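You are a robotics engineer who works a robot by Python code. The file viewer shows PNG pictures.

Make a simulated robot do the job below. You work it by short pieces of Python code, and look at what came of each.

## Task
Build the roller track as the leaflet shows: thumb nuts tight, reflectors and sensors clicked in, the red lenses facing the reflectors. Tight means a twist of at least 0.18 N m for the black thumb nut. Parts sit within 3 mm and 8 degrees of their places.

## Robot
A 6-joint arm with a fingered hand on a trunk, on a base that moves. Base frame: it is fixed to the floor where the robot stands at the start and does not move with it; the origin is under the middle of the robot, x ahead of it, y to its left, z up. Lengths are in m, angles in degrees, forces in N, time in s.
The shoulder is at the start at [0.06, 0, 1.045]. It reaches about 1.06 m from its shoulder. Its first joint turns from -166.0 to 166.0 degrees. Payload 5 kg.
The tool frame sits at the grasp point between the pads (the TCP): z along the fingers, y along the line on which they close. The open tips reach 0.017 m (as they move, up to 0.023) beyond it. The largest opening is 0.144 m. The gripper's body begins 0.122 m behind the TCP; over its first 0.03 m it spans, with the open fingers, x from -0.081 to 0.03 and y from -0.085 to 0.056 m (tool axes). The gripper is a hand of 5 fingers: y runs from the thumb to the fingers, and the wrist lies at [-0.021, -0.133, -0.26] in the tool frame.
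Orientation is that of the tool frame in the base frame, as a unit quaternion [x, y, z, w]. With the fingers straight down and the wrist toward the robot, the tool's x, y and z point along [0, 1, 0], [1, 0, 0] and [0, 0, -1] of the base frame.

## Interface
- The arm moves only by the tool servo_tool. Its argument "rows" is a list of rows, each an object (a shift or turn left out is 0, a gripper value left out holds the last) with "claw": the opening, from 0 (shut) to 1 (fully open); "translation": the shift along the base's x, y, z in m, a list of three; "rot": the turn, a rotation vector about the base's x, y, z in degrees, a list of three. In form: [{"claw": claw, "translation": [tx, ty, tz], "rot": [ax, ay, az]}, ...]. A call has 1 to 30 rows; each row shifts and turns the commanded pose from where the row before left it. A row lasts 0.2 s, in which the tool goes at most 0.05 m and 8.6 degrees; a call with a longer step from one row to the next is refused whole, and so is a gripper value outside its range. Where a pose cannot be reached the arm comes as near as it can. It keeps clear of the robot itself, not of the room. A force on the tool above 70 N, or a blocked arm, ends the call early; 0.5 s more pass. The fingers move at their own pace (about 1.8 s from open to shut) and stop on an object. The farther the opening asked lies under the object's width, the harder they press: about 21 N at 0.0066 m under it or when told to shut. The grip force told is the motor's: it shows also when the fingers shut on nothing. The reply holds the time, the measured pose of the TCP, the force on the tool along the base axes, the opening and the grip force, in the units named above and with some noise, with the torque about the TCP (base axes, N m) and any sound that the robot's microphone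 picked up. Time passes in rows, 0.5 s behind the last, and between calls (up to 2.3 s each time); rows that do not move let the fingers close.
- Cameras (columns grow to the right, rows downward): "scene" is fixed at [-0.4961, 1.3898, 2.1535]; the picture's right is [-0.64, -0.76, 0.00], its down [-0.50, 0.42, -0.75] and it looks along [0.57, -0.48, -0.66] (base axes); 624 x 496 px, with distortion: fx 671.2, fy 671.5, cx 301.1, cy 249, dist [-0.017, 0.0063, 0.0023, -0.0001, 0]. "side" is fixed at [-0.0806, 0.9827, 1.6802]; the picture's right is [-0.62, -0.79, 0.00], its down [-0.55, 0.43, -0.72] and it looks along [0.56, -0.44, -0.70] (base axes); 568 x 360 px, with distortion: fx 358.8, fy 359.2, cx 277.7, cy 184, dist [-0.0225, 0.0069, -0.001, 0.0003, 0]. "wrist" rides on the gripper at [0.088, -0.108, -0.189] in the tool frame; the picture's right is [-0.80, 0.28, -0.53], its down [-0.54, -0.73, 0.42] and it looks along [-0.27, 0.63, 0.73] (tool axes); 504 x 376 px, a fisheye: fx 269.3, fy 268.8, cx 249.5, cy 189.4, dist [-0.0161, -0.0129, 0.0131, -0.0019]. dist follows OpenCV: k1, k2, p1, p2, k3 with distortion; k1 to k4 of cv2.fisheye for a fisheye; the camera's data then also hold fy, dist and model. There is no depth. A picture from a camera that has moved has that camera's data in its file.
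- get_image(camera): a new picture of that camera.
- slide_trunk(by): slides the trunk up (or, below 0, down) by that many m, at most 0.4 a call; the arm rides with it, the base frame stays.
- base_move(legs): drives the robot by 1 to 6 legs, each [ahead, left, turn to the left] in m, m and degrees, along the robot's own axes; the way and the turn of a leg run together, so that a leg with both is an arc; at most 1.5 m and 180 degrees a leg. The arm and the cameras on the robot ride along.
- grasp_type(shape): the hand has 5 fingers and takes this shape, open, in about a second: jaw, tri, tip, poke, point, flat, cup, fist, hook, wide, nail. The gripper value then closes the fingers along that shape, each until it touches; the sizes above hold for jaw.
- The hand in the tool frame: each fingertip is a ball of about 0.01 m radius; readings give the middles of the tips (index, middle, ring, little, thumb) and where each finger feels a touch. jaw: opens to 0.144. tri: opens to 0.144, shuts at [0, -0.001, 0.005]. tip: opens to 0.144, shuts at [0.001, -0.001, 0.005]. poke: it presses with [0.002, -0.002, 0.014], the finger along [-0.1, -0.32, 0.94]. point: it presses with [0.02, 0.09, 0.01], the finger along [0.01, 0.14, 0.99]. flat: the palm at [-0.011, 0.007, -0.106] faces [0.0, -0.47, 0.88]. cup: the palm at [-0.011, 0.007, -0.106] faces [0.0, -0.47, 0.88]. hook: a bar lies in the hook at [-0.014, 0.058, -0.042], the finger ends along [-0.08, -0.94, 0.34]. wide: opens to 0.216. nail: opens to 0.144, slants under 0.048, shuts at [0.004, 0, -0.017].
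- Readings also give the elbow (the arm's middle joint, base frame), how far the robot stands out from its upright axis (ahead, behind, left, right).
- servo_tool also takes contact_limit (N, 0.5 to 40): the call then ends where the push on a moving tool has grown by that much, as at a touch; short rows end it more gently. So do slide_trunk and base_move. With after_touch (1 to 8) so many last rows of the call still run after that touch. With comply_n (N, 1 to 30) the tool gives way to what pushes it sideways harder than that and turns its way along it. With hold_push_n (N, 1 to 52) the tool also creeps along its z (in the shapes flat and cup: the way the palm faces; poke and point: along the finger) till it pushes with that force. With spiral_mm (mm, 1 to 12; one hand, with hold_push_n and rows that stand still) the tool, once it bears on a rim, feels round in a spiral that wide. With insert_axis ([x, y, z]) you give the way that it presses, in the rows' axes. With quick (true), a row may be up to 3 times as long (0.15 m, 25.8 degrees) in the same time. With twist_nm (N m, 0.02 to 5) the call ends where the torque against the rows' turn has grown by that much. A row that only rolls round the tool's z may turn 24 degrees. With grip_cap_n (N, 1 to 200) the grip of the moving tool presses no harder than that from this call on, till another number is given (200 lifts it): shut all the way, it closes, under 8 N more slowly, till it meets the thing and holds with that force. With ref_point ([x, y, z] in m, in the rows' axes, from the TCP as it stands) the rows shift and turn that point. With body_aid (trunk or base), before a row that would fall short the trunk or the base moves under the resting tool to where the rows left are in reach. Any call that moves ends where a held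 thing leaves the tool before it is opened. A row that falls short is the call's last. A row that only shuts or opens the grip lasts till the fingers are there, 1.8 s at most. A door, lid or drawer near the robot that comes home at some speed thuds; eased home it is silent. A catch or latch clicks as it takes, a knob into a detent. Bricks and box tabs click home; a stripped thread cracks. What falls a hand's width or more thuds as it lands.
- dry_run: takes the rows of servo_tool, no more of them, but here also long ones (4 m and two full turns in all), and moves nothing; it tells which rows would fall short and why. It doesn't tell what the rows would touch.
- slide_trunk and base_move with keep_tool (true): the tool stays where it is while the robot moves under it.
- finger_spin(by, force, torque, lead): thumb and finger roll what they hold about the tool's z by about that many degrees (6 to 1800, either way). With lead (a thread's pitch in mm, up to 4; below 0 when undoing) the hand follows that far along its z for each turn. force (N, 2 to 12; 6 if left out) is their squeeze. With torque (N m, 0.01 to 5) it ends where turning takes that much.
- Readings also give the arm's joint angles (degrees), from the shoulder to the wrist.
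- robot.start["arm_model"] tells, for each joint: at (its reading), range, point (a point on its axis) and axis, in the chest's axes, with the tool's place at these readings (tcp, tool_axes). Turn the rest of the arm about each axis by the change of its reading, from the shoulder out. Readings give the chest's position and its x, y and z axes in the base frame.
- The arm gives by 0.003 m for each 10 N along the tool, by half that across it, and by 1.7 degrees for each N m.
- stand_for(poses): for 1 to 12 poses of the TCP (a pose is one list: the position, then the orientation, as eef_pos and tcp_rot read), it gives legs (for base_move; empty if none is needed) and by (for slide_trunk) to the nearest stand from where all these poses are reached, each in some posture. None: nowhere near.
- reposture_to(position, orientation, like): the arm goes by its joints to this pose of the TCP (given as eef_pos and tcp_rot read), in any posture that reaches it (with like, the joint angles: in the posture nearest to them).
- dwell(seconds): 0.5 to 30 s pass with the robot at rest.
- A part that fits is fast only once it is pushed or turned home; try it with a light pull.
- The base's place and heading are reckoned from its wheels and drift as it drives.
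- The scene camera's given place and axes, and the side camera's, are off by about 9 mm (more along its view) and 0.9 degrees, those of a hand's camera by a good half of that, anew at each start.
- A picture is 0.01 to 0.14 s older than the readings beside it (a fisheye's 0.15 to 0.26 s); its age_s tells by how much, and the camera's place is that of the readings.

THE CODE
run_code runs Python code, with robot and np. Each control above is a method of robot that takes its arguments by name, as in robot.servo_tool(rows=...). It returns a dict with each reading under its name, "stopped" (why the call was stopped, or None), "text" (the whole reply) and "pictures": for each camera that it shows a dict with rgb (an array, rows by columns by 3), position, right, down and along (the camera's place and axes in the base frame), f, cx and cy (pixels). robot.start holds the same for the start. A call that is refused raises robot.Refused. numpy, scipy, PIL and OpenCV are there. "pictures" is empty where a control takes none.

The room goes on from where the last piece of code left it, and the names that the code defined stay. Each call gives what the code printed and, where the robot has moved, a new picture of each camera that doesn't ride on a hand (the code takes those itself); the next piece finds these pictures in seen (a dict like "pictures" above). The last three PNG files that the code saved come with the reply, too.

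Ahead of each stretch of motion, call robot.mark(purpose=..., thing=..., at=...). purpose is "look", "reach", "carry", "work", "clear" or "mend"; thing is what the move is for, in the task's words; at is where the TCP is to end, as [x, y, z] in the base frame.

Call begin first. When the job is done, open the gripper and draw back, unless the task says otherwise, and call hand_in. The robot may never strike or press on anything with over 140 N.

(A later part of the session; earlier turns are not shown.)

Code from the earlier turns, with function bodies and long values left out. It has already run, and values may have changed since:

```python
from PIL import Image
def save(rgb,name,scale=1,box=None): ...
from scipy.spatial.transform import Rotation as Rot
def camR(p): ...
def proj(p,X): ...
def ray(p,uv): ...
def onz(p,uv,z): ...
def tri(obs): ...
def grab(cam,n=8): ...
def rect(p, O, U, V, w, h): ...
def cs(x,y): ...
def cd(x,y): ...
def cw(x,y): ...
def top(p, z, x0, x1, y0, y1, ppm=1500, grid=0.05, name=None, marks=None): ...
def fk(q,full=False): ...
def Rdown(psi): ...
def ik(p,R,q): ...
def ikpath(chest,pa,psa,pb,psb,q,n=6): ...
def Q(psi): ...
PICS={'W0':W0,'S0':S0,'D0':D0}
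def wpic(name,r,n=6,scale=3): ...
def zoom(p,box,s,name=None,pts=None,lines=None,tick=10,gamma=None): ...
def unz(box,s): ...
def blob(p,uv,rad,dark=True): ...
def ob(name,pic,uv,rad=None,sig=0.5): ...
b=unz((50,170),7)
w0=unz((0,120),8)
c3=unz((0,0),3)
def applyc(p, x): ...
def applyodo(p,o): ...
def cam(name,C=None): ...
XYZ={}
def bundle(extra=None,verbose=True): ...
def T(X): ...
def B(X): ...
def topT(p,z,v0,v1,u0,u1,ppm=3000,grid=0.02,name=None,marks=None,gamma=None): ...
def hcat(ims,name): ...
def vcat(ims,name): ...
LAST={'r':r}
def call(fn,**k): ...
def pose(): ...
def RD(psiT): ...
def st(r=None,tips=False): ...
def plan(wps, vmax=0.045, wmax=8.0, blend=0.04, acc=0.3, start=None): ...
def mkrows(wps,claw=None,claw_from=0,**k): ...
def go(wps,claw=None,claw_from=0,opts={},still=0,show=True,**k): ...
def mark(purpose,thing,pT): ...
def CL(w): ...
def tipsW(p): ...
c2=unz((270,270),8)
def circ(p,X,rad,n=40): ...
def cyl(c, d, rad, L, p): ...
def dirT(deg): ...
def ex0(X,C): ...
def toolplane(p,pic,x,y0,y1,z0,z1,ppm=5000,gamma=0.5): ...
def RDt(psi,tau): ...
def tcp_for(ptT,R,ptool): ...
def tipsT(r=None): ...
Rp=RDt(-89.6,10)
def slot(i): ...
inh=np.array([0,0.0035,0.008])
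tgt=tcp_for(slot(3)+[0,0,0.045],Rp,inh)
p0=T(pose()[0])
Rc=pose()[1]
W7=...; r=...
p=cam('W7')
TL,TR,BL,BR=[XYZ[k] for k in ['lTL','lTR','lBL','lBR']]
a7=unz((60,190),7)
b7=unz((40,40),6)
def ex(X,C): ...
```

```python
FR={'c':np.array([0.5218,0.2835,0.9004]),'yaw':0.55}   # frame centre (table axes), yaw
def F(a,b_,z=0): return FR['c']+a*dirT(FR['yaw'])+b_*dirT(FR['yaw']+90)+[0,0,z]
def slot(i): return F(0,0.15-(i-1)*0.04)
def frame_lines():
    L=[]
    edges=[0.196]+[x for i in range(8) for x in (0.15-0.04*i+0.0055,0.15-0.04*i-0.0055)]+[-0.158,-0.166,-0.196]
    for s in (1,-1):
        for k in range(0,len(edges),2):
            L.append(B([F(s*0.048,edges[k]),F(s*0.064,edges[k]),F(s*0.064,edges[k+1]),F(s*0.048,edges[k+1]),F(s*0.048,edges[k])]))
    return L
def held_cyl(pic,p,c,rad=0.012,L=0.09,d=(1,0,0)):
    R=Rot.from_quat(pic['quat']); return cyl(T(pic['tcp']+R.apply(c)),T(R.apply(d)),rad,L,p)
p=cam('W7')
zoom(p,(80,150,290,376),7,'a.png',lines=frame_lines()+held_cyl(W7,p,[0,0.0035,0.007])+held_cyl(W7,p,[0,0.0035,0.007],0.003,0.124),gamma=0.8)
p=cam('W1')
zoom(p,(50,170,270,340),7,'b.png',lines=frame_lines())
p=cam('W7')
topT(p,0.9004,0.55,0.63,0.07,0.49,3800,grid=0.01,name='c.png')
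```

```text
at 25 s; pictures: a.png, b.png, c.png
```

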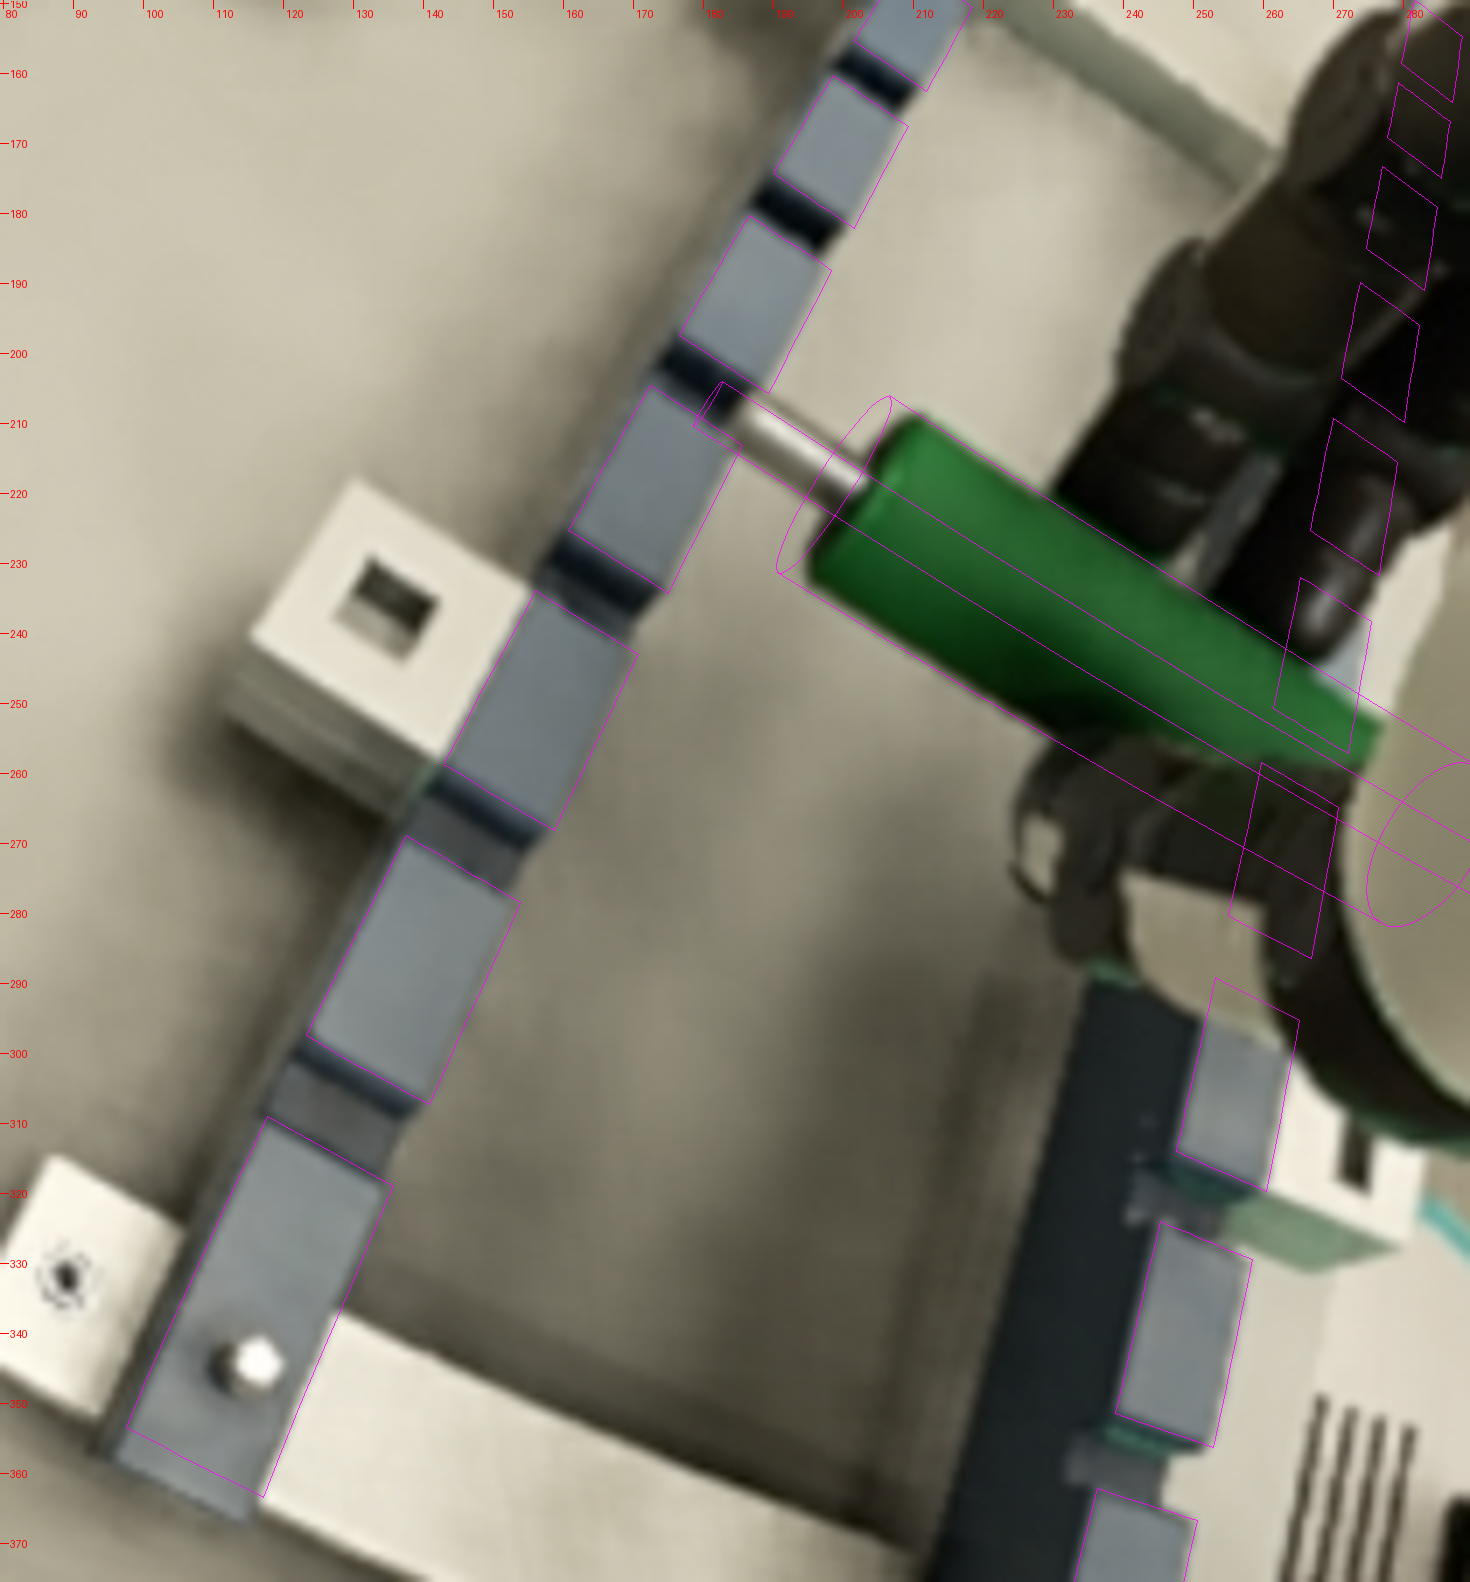

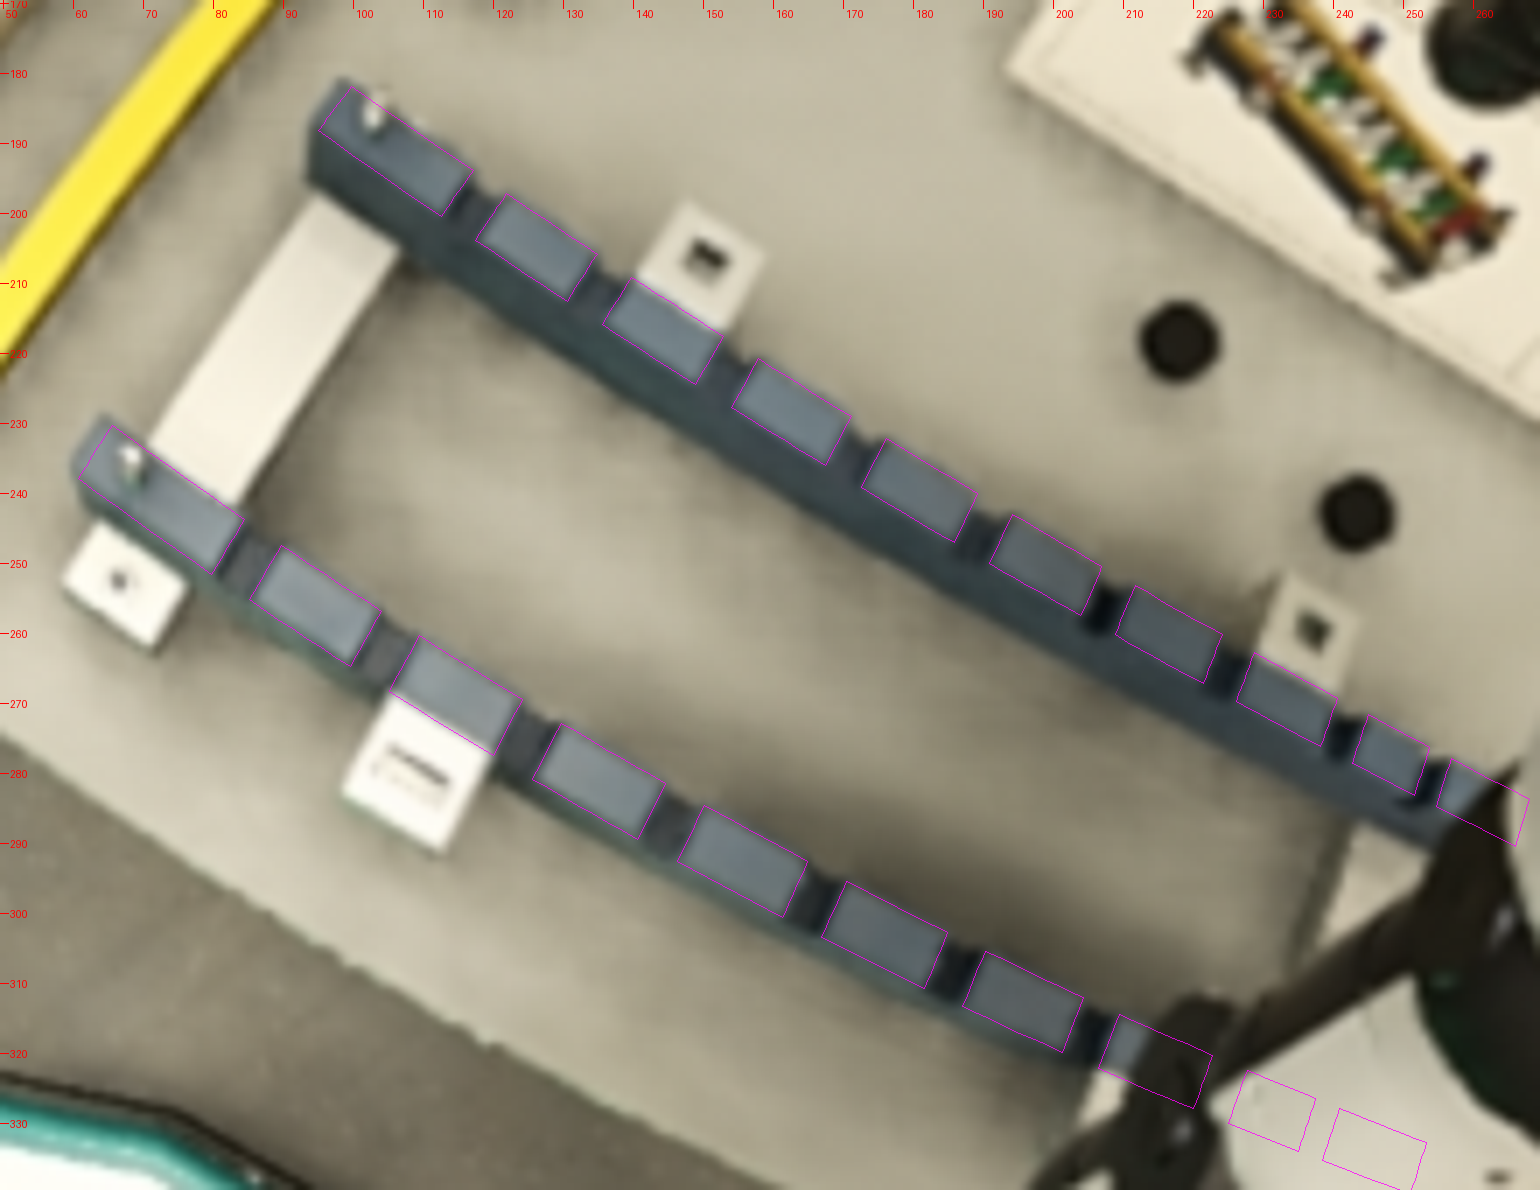

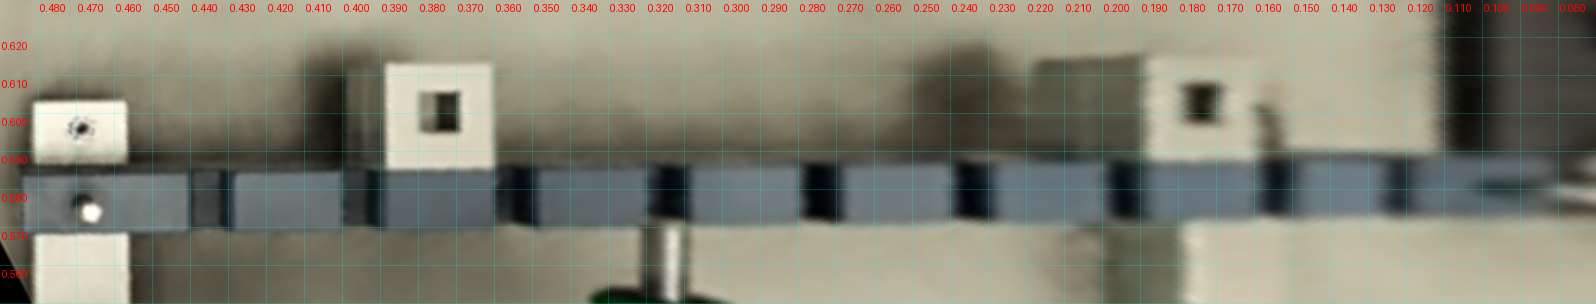

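```python
FR['c']=np.array([0.5220,0.2842,0.9004])
inh=np.array([-0.003,0.0035,0.007]); Rp=RDt(-89.45,10)
tg_=lambda dz: tcp_for(slot(3)+[0,0,dz],Rp,inh)
r=go([(tg_(0.016),Rp)],vmax=0.02,acc=0.5); print('aim',tg_(0.016))
r=go([(tg_(0.010),Rp),(tg_(-0.013),Rp)],vmax=0.004,acc=1,opts=dict(contact_limit=3)); print(r['fingertips'])
print('axis',T(pose()[0]+pose()[1].apply(inh))-slot(3))
W8=wpic('W8',r); p=cam('W8')
zoom(p,(120,140,300,340),7,'W8.png',lines=frame_lines()+held_cyl(W8,p,inh),gamma=0.8)
```

```text
t 27.0 T [0.5241 0.3579 0.924 ] psi -89.55 zax [ 0.29 -9.48] F [ 0.8  0.1 -1.1] M [ 0.014 -0.024 -0.02 ] w 0.0215 gf 14.3 stop None
    | touch: [[0.013, 0.0155, 0.0062], [-0.0126, 0.0146, 0.0059], -, -, [0.0018, -0.0076, 0.0053]]
    | joints allow a turn about the tool's z of: [120.0, -80.0]
aim [0.5243 0.3589 0.9227]
t 28.8 T [0.5252 0.3596 0.9057] psi -89.52 zax [ -0.07 -10.46] F [-0.7 -2.5  0.6] M [-0.009  0.044  0.04 ] w 0.0216 gf 13.9 stop stopped in row 6: the force on the tool changed by as much as was asked; the commanded pose now lies on the row's line, as far along as the tool got
    | touch: [[0.013, 0.0148, 0.0075], [-0.0117, 0.0152, 0.0057], -, -, [0.0, -0.0087, 0.0049]]
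    | joints allow a turn about the tool's z of: [120.0, -90.0]
    | stopped in row 6: the force on the tool changed by as much as was asked; the commanded pose now lies on the row's line, as far along as the tool got
[[0.0129, 0.0227, 0.0057], [-0.0127, 0.0226, 0.0048], [-0.0358, -0.0046, -0.0927], [-0.052, -0.0083, -0.0999], [0.0005, -0.016, 0.0035]]
axis [ 0.0009  0.0007 -0.0009]
at 29 s; pictures: scene, side, W8.png
```

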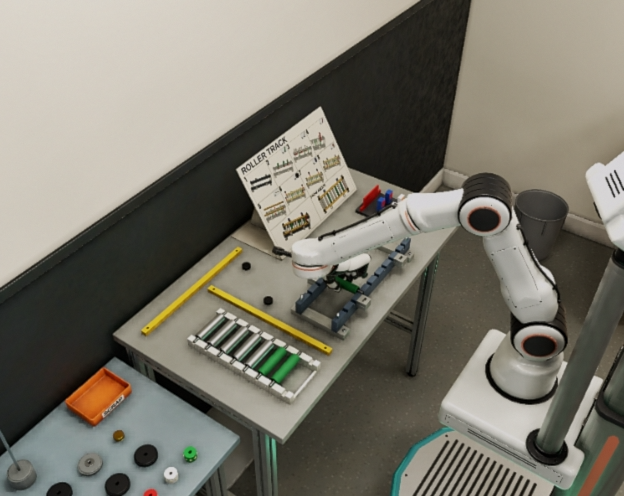

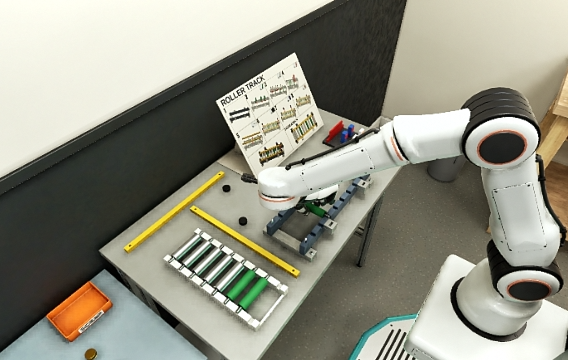

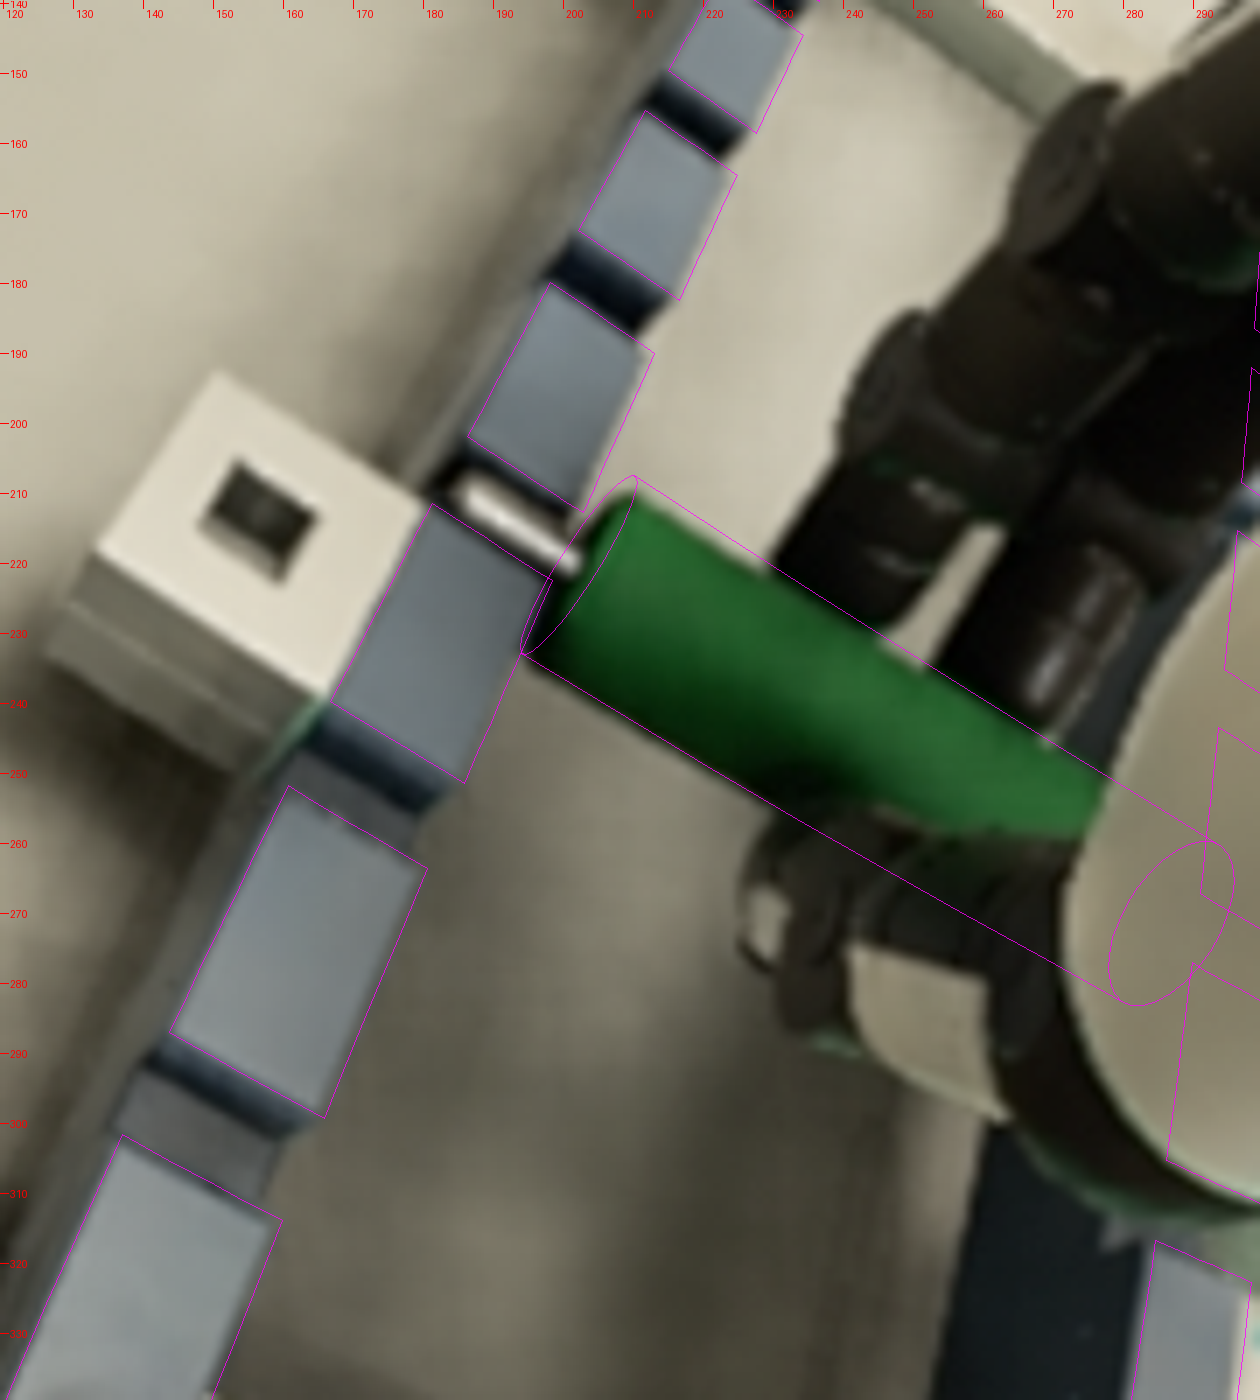

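```python
p0=T(pose()[0])
r=go([(p0+[0,-0.0013,-0.001],None),(p0+[0,-0.0013,-0.011],None)],vmax=0.002,acc=1,blend=0.0005,opts=dict(contact_limit=4)); print(r['fingertips'])
print('axis',T(pose()[0]+pose()[1].apply(inh))-slot(3))
W9=wpic('W9',r); p=cam('W9')
zoom(p,(120,140,300,340),7,'W9.png',lines=frame_lines()+held_cyl(W9,p,inh),gamma=0.8)
```

```text
t 30.1 T [0.5246 0.3583 0.9037] psi -89.53 zax [  0.04 -10.47] F [ 0.6 -0.8 -1.6] M [ 0.026 -0.059  0.05 ] w 0.0215 gf 13.8 stop stopped in row 4: the force on the tool changed by as much as was asked; the commanded pose now lies on the row's line, as far along as the tool got
    | touch: [[0.0136, 0.0149, 0.0072], [-0.0117, 0.0151, 0.0056], -, -, [0.0009, -0.0081, 0.0055]]
    | joints allow a turn about the tool's z of: [120.0, -90.0]
    | stopped in row 4: the force on the tool changed by as much as was asked; the commanded pose now lies on the row's line, as far along as the tool got
[[0.0132, 0.0234, 0.0046], [-0.0127, 0.0226, 0.0048], [-0.0358, -0.0046, -0.0927], [-0.052, -0.0083, -0.0999], [0.0003, -0.017, 0.0037]]
axis [ 0.0003 -0.0006 -0.0029]
at 30 s; pictures: scene, side, W9.png
```

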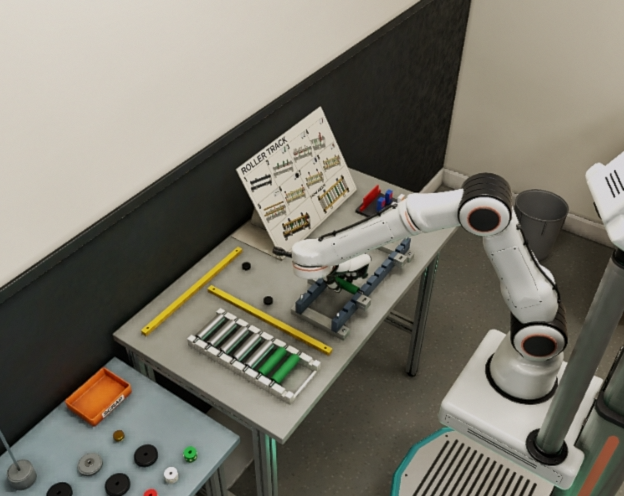

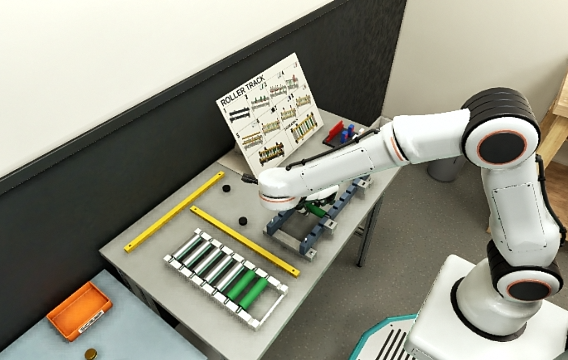

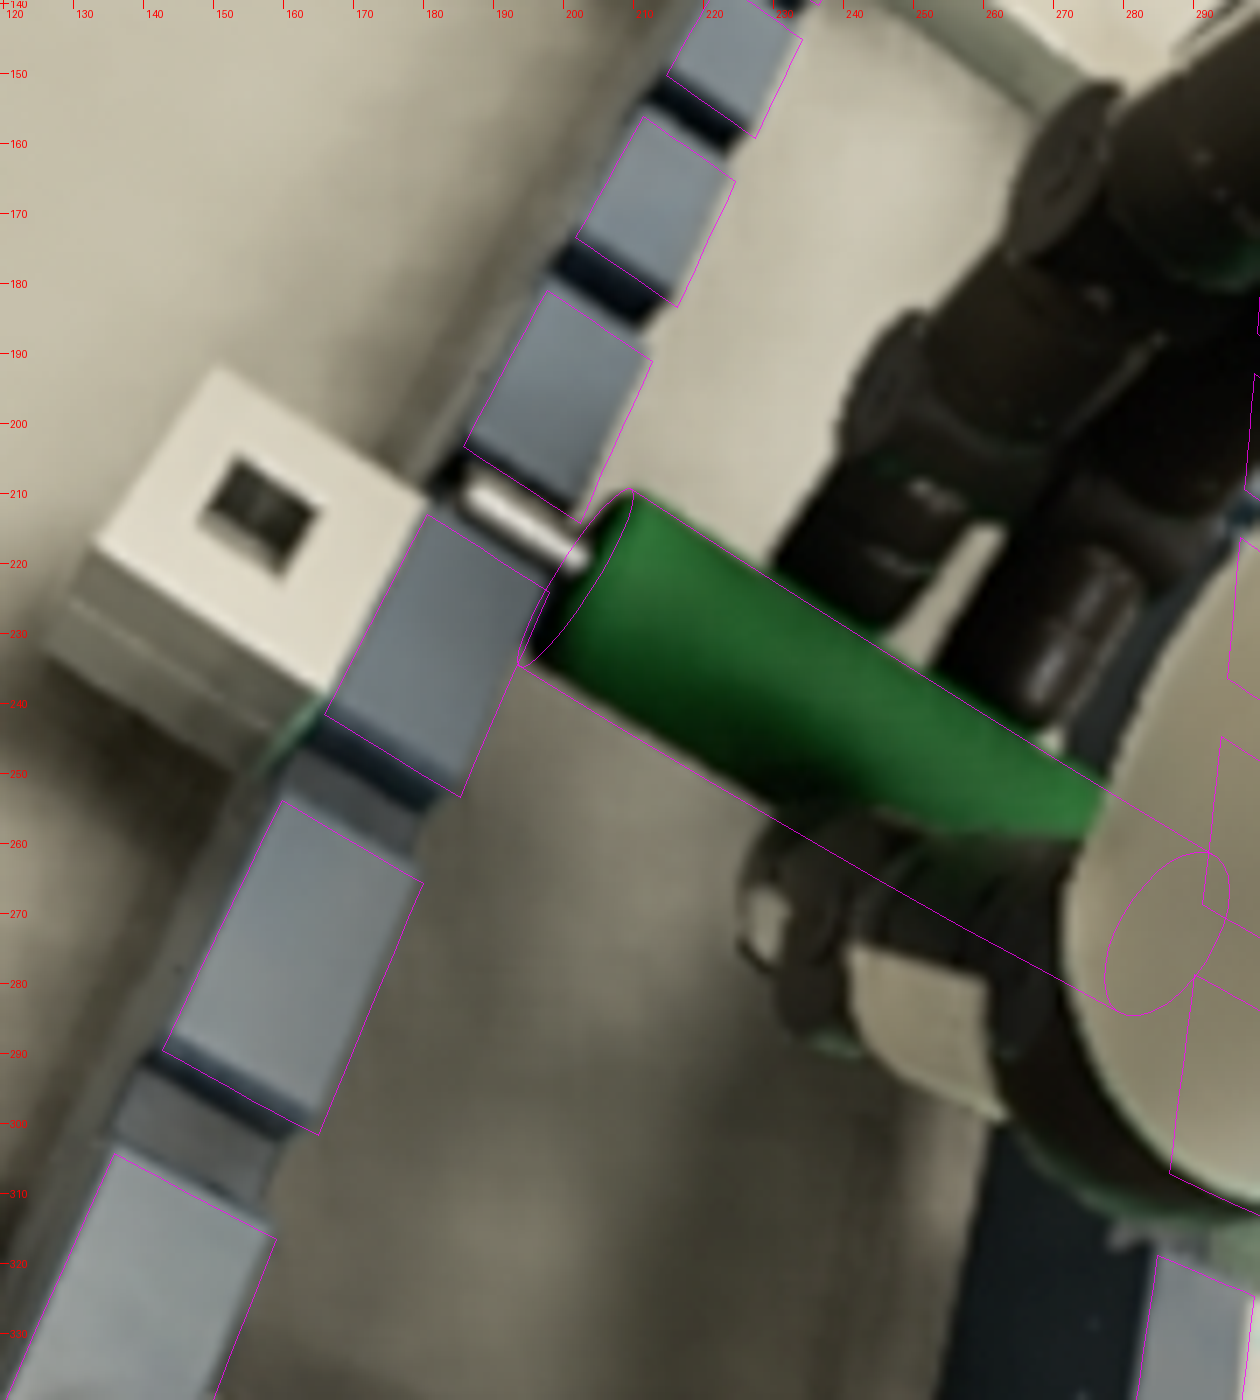

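```python
for n in ['W1','W2','W3','W4','W5','W6','W7','W8','W9']:
    q=PICS[n]; R=Rot.from_quat(q['quat']); Rc=Rot.from_matrix(camR(q).T)
    if n=='W1': Rm0=R.inv()*Rc
    print(n,R.inv().apply(q['position']-q['tcp']),np.round(np.degrees(((R.inv()*Rc)*Rm0.inv()).as_rotvec()),2))
for i in range(3):
    q=robot.get_image(camera='wrist')['pictures']['wrist']; print(q['position'],q['along'],q['age_s'])
p0=T(pose()[0])
r=go([(p0+[0,0,-0.008],None)],vmax=0.002,acc=1,opts=dict(contact_limit=4)); print(r['fingertips'])
print('axis',T(pose()[0]+pose()[1].apply(inh))-slot(3))
```

```text
W1 [ 0.0859 -0.1084 -0.1895] [0. 0. 0.]
W2 [ 0.0865 -0.1082 -0.1894] [ 0.22 -0.09 -0.03]
W3 [ 0.0869 -0.1073 -0.1891] [ 0.   -0.21 -0.16]
W4 [ 0.0872 -0.1074 -0.1892] [-0.02 -0.13 -0.18]
W5 [ 0.0873 -0.1074 -0.1892] [-0.01 -0.15 -0.18]
W6 [ 0.0861 -0.1072 -0.1881] [ 0.17  0.02 -0.09]
W7 [ 0.086  -0.1072 -0.19  ] [ 0.17 -0.01 -0.04]
W8 [ 0.0856 -0.1077 -0.1883] [ 0.09 -0.07 -0.09]
W9 [ 0.0862 -0.1066 -0.1895] [ 0.11 -0.07 -0.1 ]
[0.46   0.6393 1.0705] [-0.0576 -0.7942 -0.605 ] 0.198
[0.46   0.6393 1.0705] [-0.0576 -0.7942 -0.605 ] 0.198
[0.46   0.6393 1.0705] [-0.0576 -0.7942 -0.605 ] 0.198
t 31.4 T [0.524  0.3583 0.9003] psi -89.53 zax [  0.04 -10.47] F [-0.  -1.3  0.2] M [-0.01  -0.039  0.04 ] w 0.0216 gf 14.4 stop stopped in row 4: the force on the tool changed by as much as was asked; the commanded pose now lies on the row's line, as far along as the tool got
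    | touch: [[0.0129, 0.0152, 0.006], [-0.0125, 0.0147, 0.0063], -, -, [0.0005, -0.0076, 0.0047]]
    | joints allow a turn about the tool's z of: [120.0, -90.0]
    | stopped in row 4: the force on the tool changed by as much as was asked; the commanded pose now lies on the row's line, as far along as the tool got
[[0.0132, 0.0234, 0.0046], [-0.0127, 0.0226, 0.0048], [-0.0358, -0.0046, -0.0927], [-0.052, -0.0083, -0.0999], [0.0011, -0.0168, 0.003]]
axis [-0.0003 -0.0007 -0.0063]
at 31 s; pictures: scene, side
```

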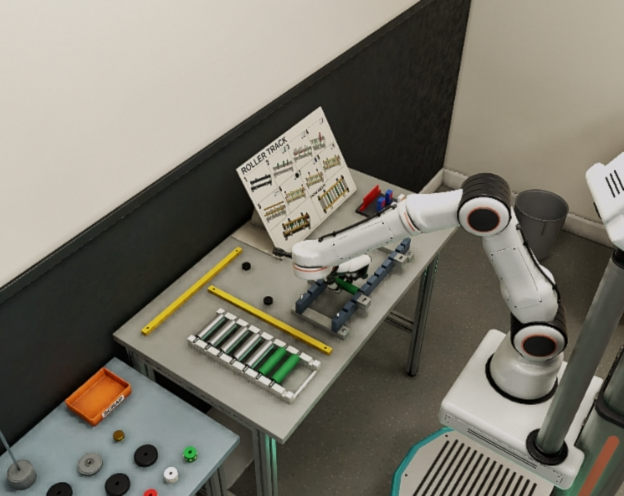

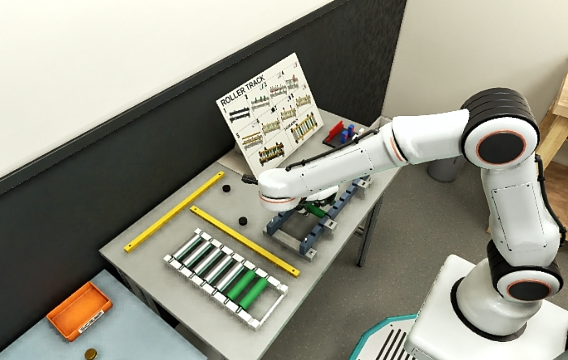

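```python
R15=RDt(0.6,15)
def rackball(i): return np.array([0.4742+0.04*i,0.6528+0.0004*i,0.8685])
def pickT(i,dz=0): return tcp_for(rackball(i)+[0,0,dz],R15,[0,0.0245,0.0059])
def release_and_fetch(i,wopen=0.032,thing='green roller',prev='green roller'):
    p0=T(pose()[0]); Rc=pose()[1]
    mark('clear',prev,p0+[0,0,0.03])
    r=call('servo_tool',rows=[{'claw':CL(wopen)}]); st(); print(r['fingertips'])
    mark('reach',thing,pickT(i))
    pre=pickT(i,0.016)
    wps=[(p0+[0,0,0.022],Rc),(p0+[0,0.02,0.062],RDt(-84,10)),(np.r_[pre[:2]+[0,-0.02],0.955],RDt(-8,15)),(pre+[0,0,0.025],R15),(pre,R15)]
    rows=mkrows(wps,vmax=[0.02,0.045,0.045,0.045,0.02],blend=[0.01,0.04,0.04,0.01])
    for k,row in enumerate(rows):
        if k==4: row['claw']=CL(0.040)
        if k==8: row['claw']=CL(0.027)
    r=call('servo_tool',rows=rows); st(); print(len(rows),r['fingertips'],'aim',pre); return r
def grip_roller(i):
    tp=np.array(LAST['r']['fingertips']); yb=(tp[0,1]+tp[1,1])/2
    t=lambda dz: tcp_for(rackball(i)+[0,0,dz],R15,[0,yb,0.0059])
    r=go([(t(0.010),R15),(t(-0.0005),R15)],vmax=0.004,acc=1,blend=0.002,opts=dict(contact_limit=5)); print(tipsT()[[0,1,4]]-rackball(i))
    if tipsT()[0,2]-rackball(i)[2]>0.003: print('HIGH'); return False
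    r=call('servo_tool',rows=[{'claw':0.0}],grip_cap_n=GCAP); st(); print(r['fingertips'])
    return r['grasp_force']>9
GCAP=14
r=release_and_fetch(1)
W10=wpic('W10',r); p=cam('W10'); L=[]
def rackroller(i): return np.array([0.4535+0.04*i,0.6528+0.0004*i,0.8622])
for i in range(1,4): L+=cyl(rackroller(i),dirT(90.6),0.012,0.09,p)
zoom(p,(150,120,340,310),7,'W10.png',lines=L,pts=[XYZ['rNL'],XYZ['rNR']],gamma=0.7)
```

```text
t 32.9 T [0.524  0.3585 0.9002] psi -89.53 zax [  0.04 -10.47] F [-0.3  0.5  0.5] M [0.02  0.036 0.04 ] w 0.0327 gf 0.2 stop None
    | mean force: [-0.04, -0.27, 0.21]
    | joints allow a turn about the tool's z of: [120.0, -90.0]
[[0.0133, 0.0259, 0.0051], [-0.0123, 0.0262, 0.0055], [-0.0358, -0.0099, -0.0798], [-0.0522, -0.0104, -0.0899], [0.0011, -0.0273, 0.0041]]
t 37.3 T [0.4895 0.6524 0.8865] psi 0.57 zax [14.59  0.1 ] F [-1.1 -0.5 -0.4] M [0.005 0.019 0.02 ] w 0.0262 gf 0.1 stop None
    | joints allow a turn about the tool's z of: [170.0, -30.0]
17 [[0.0133, 0.0232, 0.0054], [-0.0125, 0.0235, 0.0068], [-0.0362, -0.0108, -0.079], [-0.0518, -0.0122, -0.0881], [-0.0002, -0.0253, 0.0052]] aim [0.489  0.6529 0.8839]
at 37 s; pictures: scene, side, W10.png
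```

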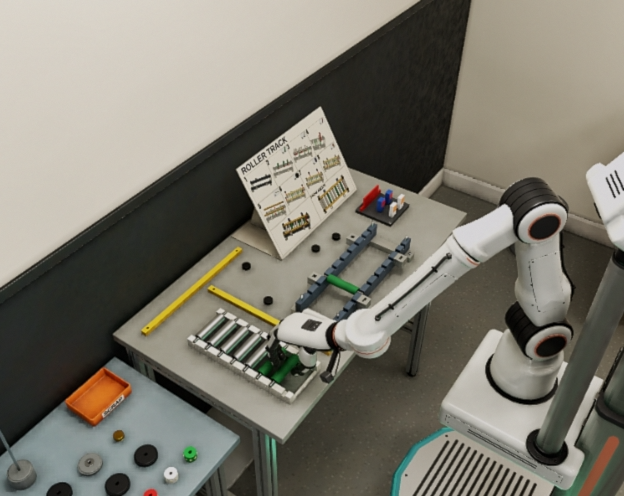

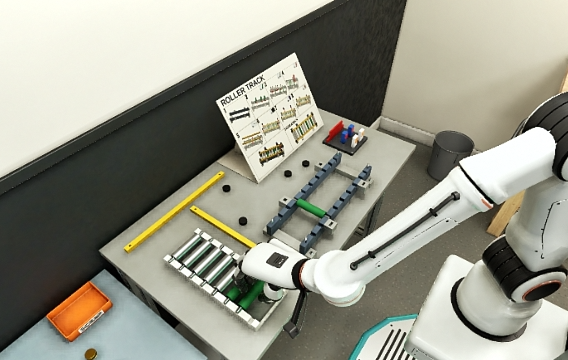

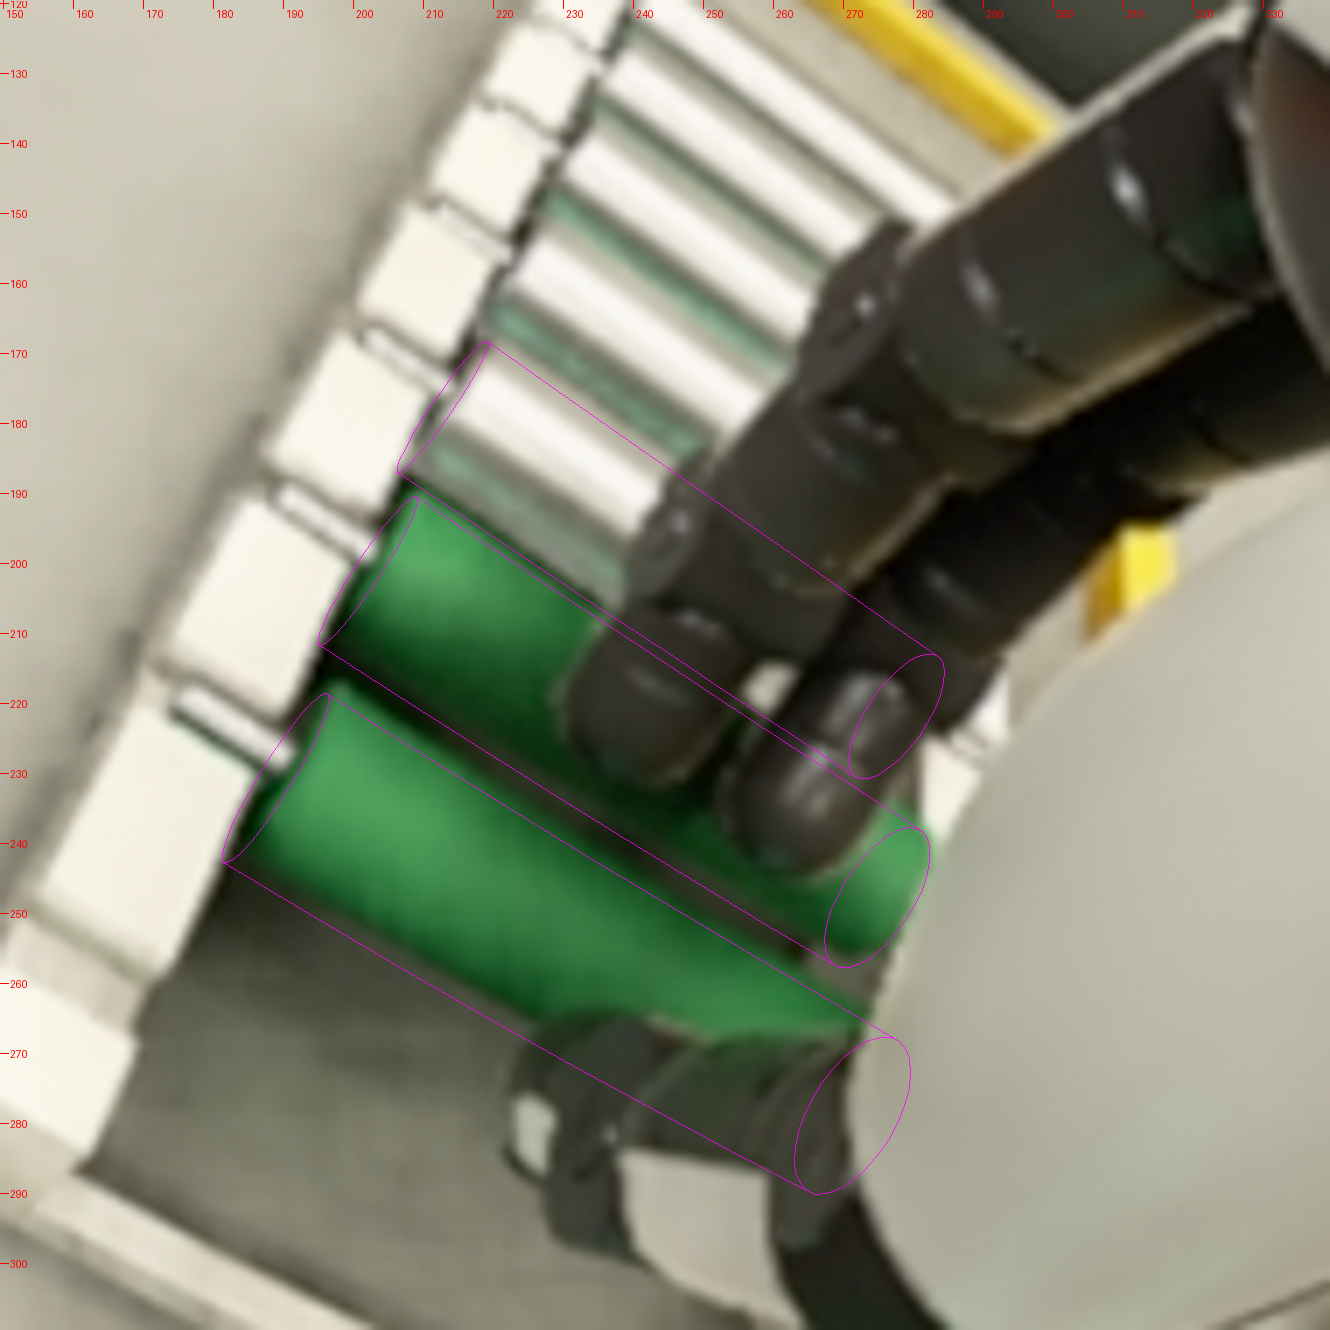

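```python
Rq=Rot.from_quat(W10['quat']); print(T(W10['position']-Rq.apply([0.0862,-0.1074,-0.1892])))
ok=grip_roller(1); print(ok)
```

```text
[0.489  0.6531 0.8864]
t 39.3 T [0.4898 0.6531 0.8697] psi 0.69 zax [15.13 -0.04] F [-1.6  0.3  2.4] M [-0.003 -0.051  0.   ] w 0.0262 gf 0.0 stop stopped in row 5: the force on the tool changed by as much as was asked; the commanded pose now lies on the row's line, as far along as the tool got
    | touch: [-, [-0.0123, 0.0327, 0.0076], -, -, -]
    | joints allow a turn about the tool's z of: [170.0, -30.0]
    | stopped in row 5: the force on the tool changed by as much as was asked; the commanded pose now lies on the row's line, as far along as the tool got
[[ 0.0002  0.012   0.0011]
 [-0.0008 -0.0117  0.0027]
 [-0.0474 -0.0006 -0.0105]]
t 40.6 T [0.4898 0.6532 0.8692] psi 0.51 zax [15.06  0.03] F [ 1.4 -0.7  1.9] M [ 0.019 -0.046 -0.03 ] w 0.0196 gf 14.2 stop None
    | mean force: [0.82, -0.08, 2.05]
    | touch: [[0.0138, 0.0141, 0.0074], [-0.012, 0.0149, 0.0059], -, -, [0.0004, -0.0093, 0.0055]]
    | joints allow a turn about the tool's z of: [170.0, -30.0]
[[0.0129, 0.0209, 0.0061], [-0.0118, 0.022, 0.0046], [-0.0343, -0.0093, -0.0869], [-0.0509, -0.0098, -0.0949], [0.0, -0.018, 0.0046]]
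True
at 41 s; pictures: scene, side
```

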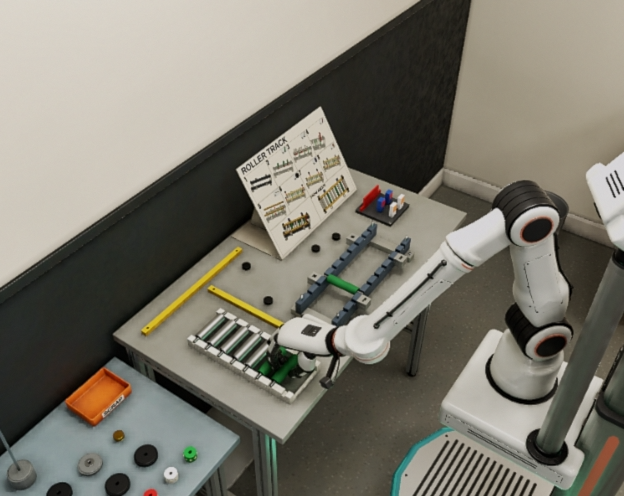

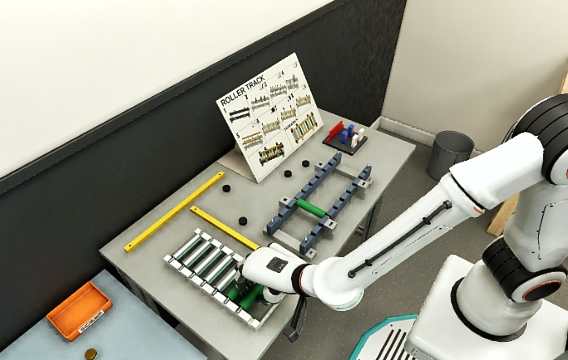

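```python
def inhand(x=-0.0005,z=0.007):
    tp=np.array(LAST['r']['fingertips']); return np.array([x,((tp[0,1]+tp[1,1])/2+tp[4,1])/2+0.0005,z])
UOFF=np.array([0,-0.0008,0])
def carry(j,thing,Rp=Rp,pic='Wt'):
    p0=T(pose()[0]); Rc=pose()[1]; inh=inhand()
    t=lambda dz: tcp_for(slot(j)+UOFF+[0,0,dz],Rp,inh)
    mark('carry',thing,t(-0.006))
    wps=[(p0+[0,0,0.035],Rc),(p0+[0,-0.025,0.10],RDt(-10,14)),(t(0.062)+[0,0.02,0],RDt(-87,10)),(t(0.035),Rp),(t(0.016),Rp)]
    r=go(wps,vmax=[0.015,0.04,0.045,0.03,0.015],blend=[0.012,0.04,0.03,0.008]); print(r['fingertips'],'aim',t(0.016))
    q=wpic(pic,r); p=cam(pic); inh=inhand(); print('inh',inh)
    zoom(p,(120,140,300,340),7,pic+'.png',lines=frame_lines()+held_cyl(q,p,inh,L=0.088)+held_cyl(q,p,inh,0.0035,0.124),gamma=0.8)
    return inh
inh=carry(6,'green roller',pic='W11')
```

```text
t 45.5 T [0.5222 0.2381 0.9229] psi -89.00 zax [ 0.52 -9.84] F [ 0.3 -0.3 -1.1] M [ 0.01  -0.003  0.01 ] w 0.0197 gf 13.9 stop None
    | touch: [[0.0118, 0.0128, 0.0071], [-0.0118, 0.0144, 0.0052], -, -, [-0.0003, -0.01, 0.0061]]
    | joints allow a turn about the tool's z of: [130.0, -70.0]
[[0.012, 0.0214, 0.0059], [-0.0123, 0.0213, 0.0052], [-0.0359, -0.0063, -0.0929], [-0.0519, -0.0073, -0.1009], [0.0, -0.018, 0.0046]] aim [0.5229 0.2368 0.9229]
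inh [-0.0005  0.0022  0.007 ]
at 46 s; pictures: scene, side, W11.png
```

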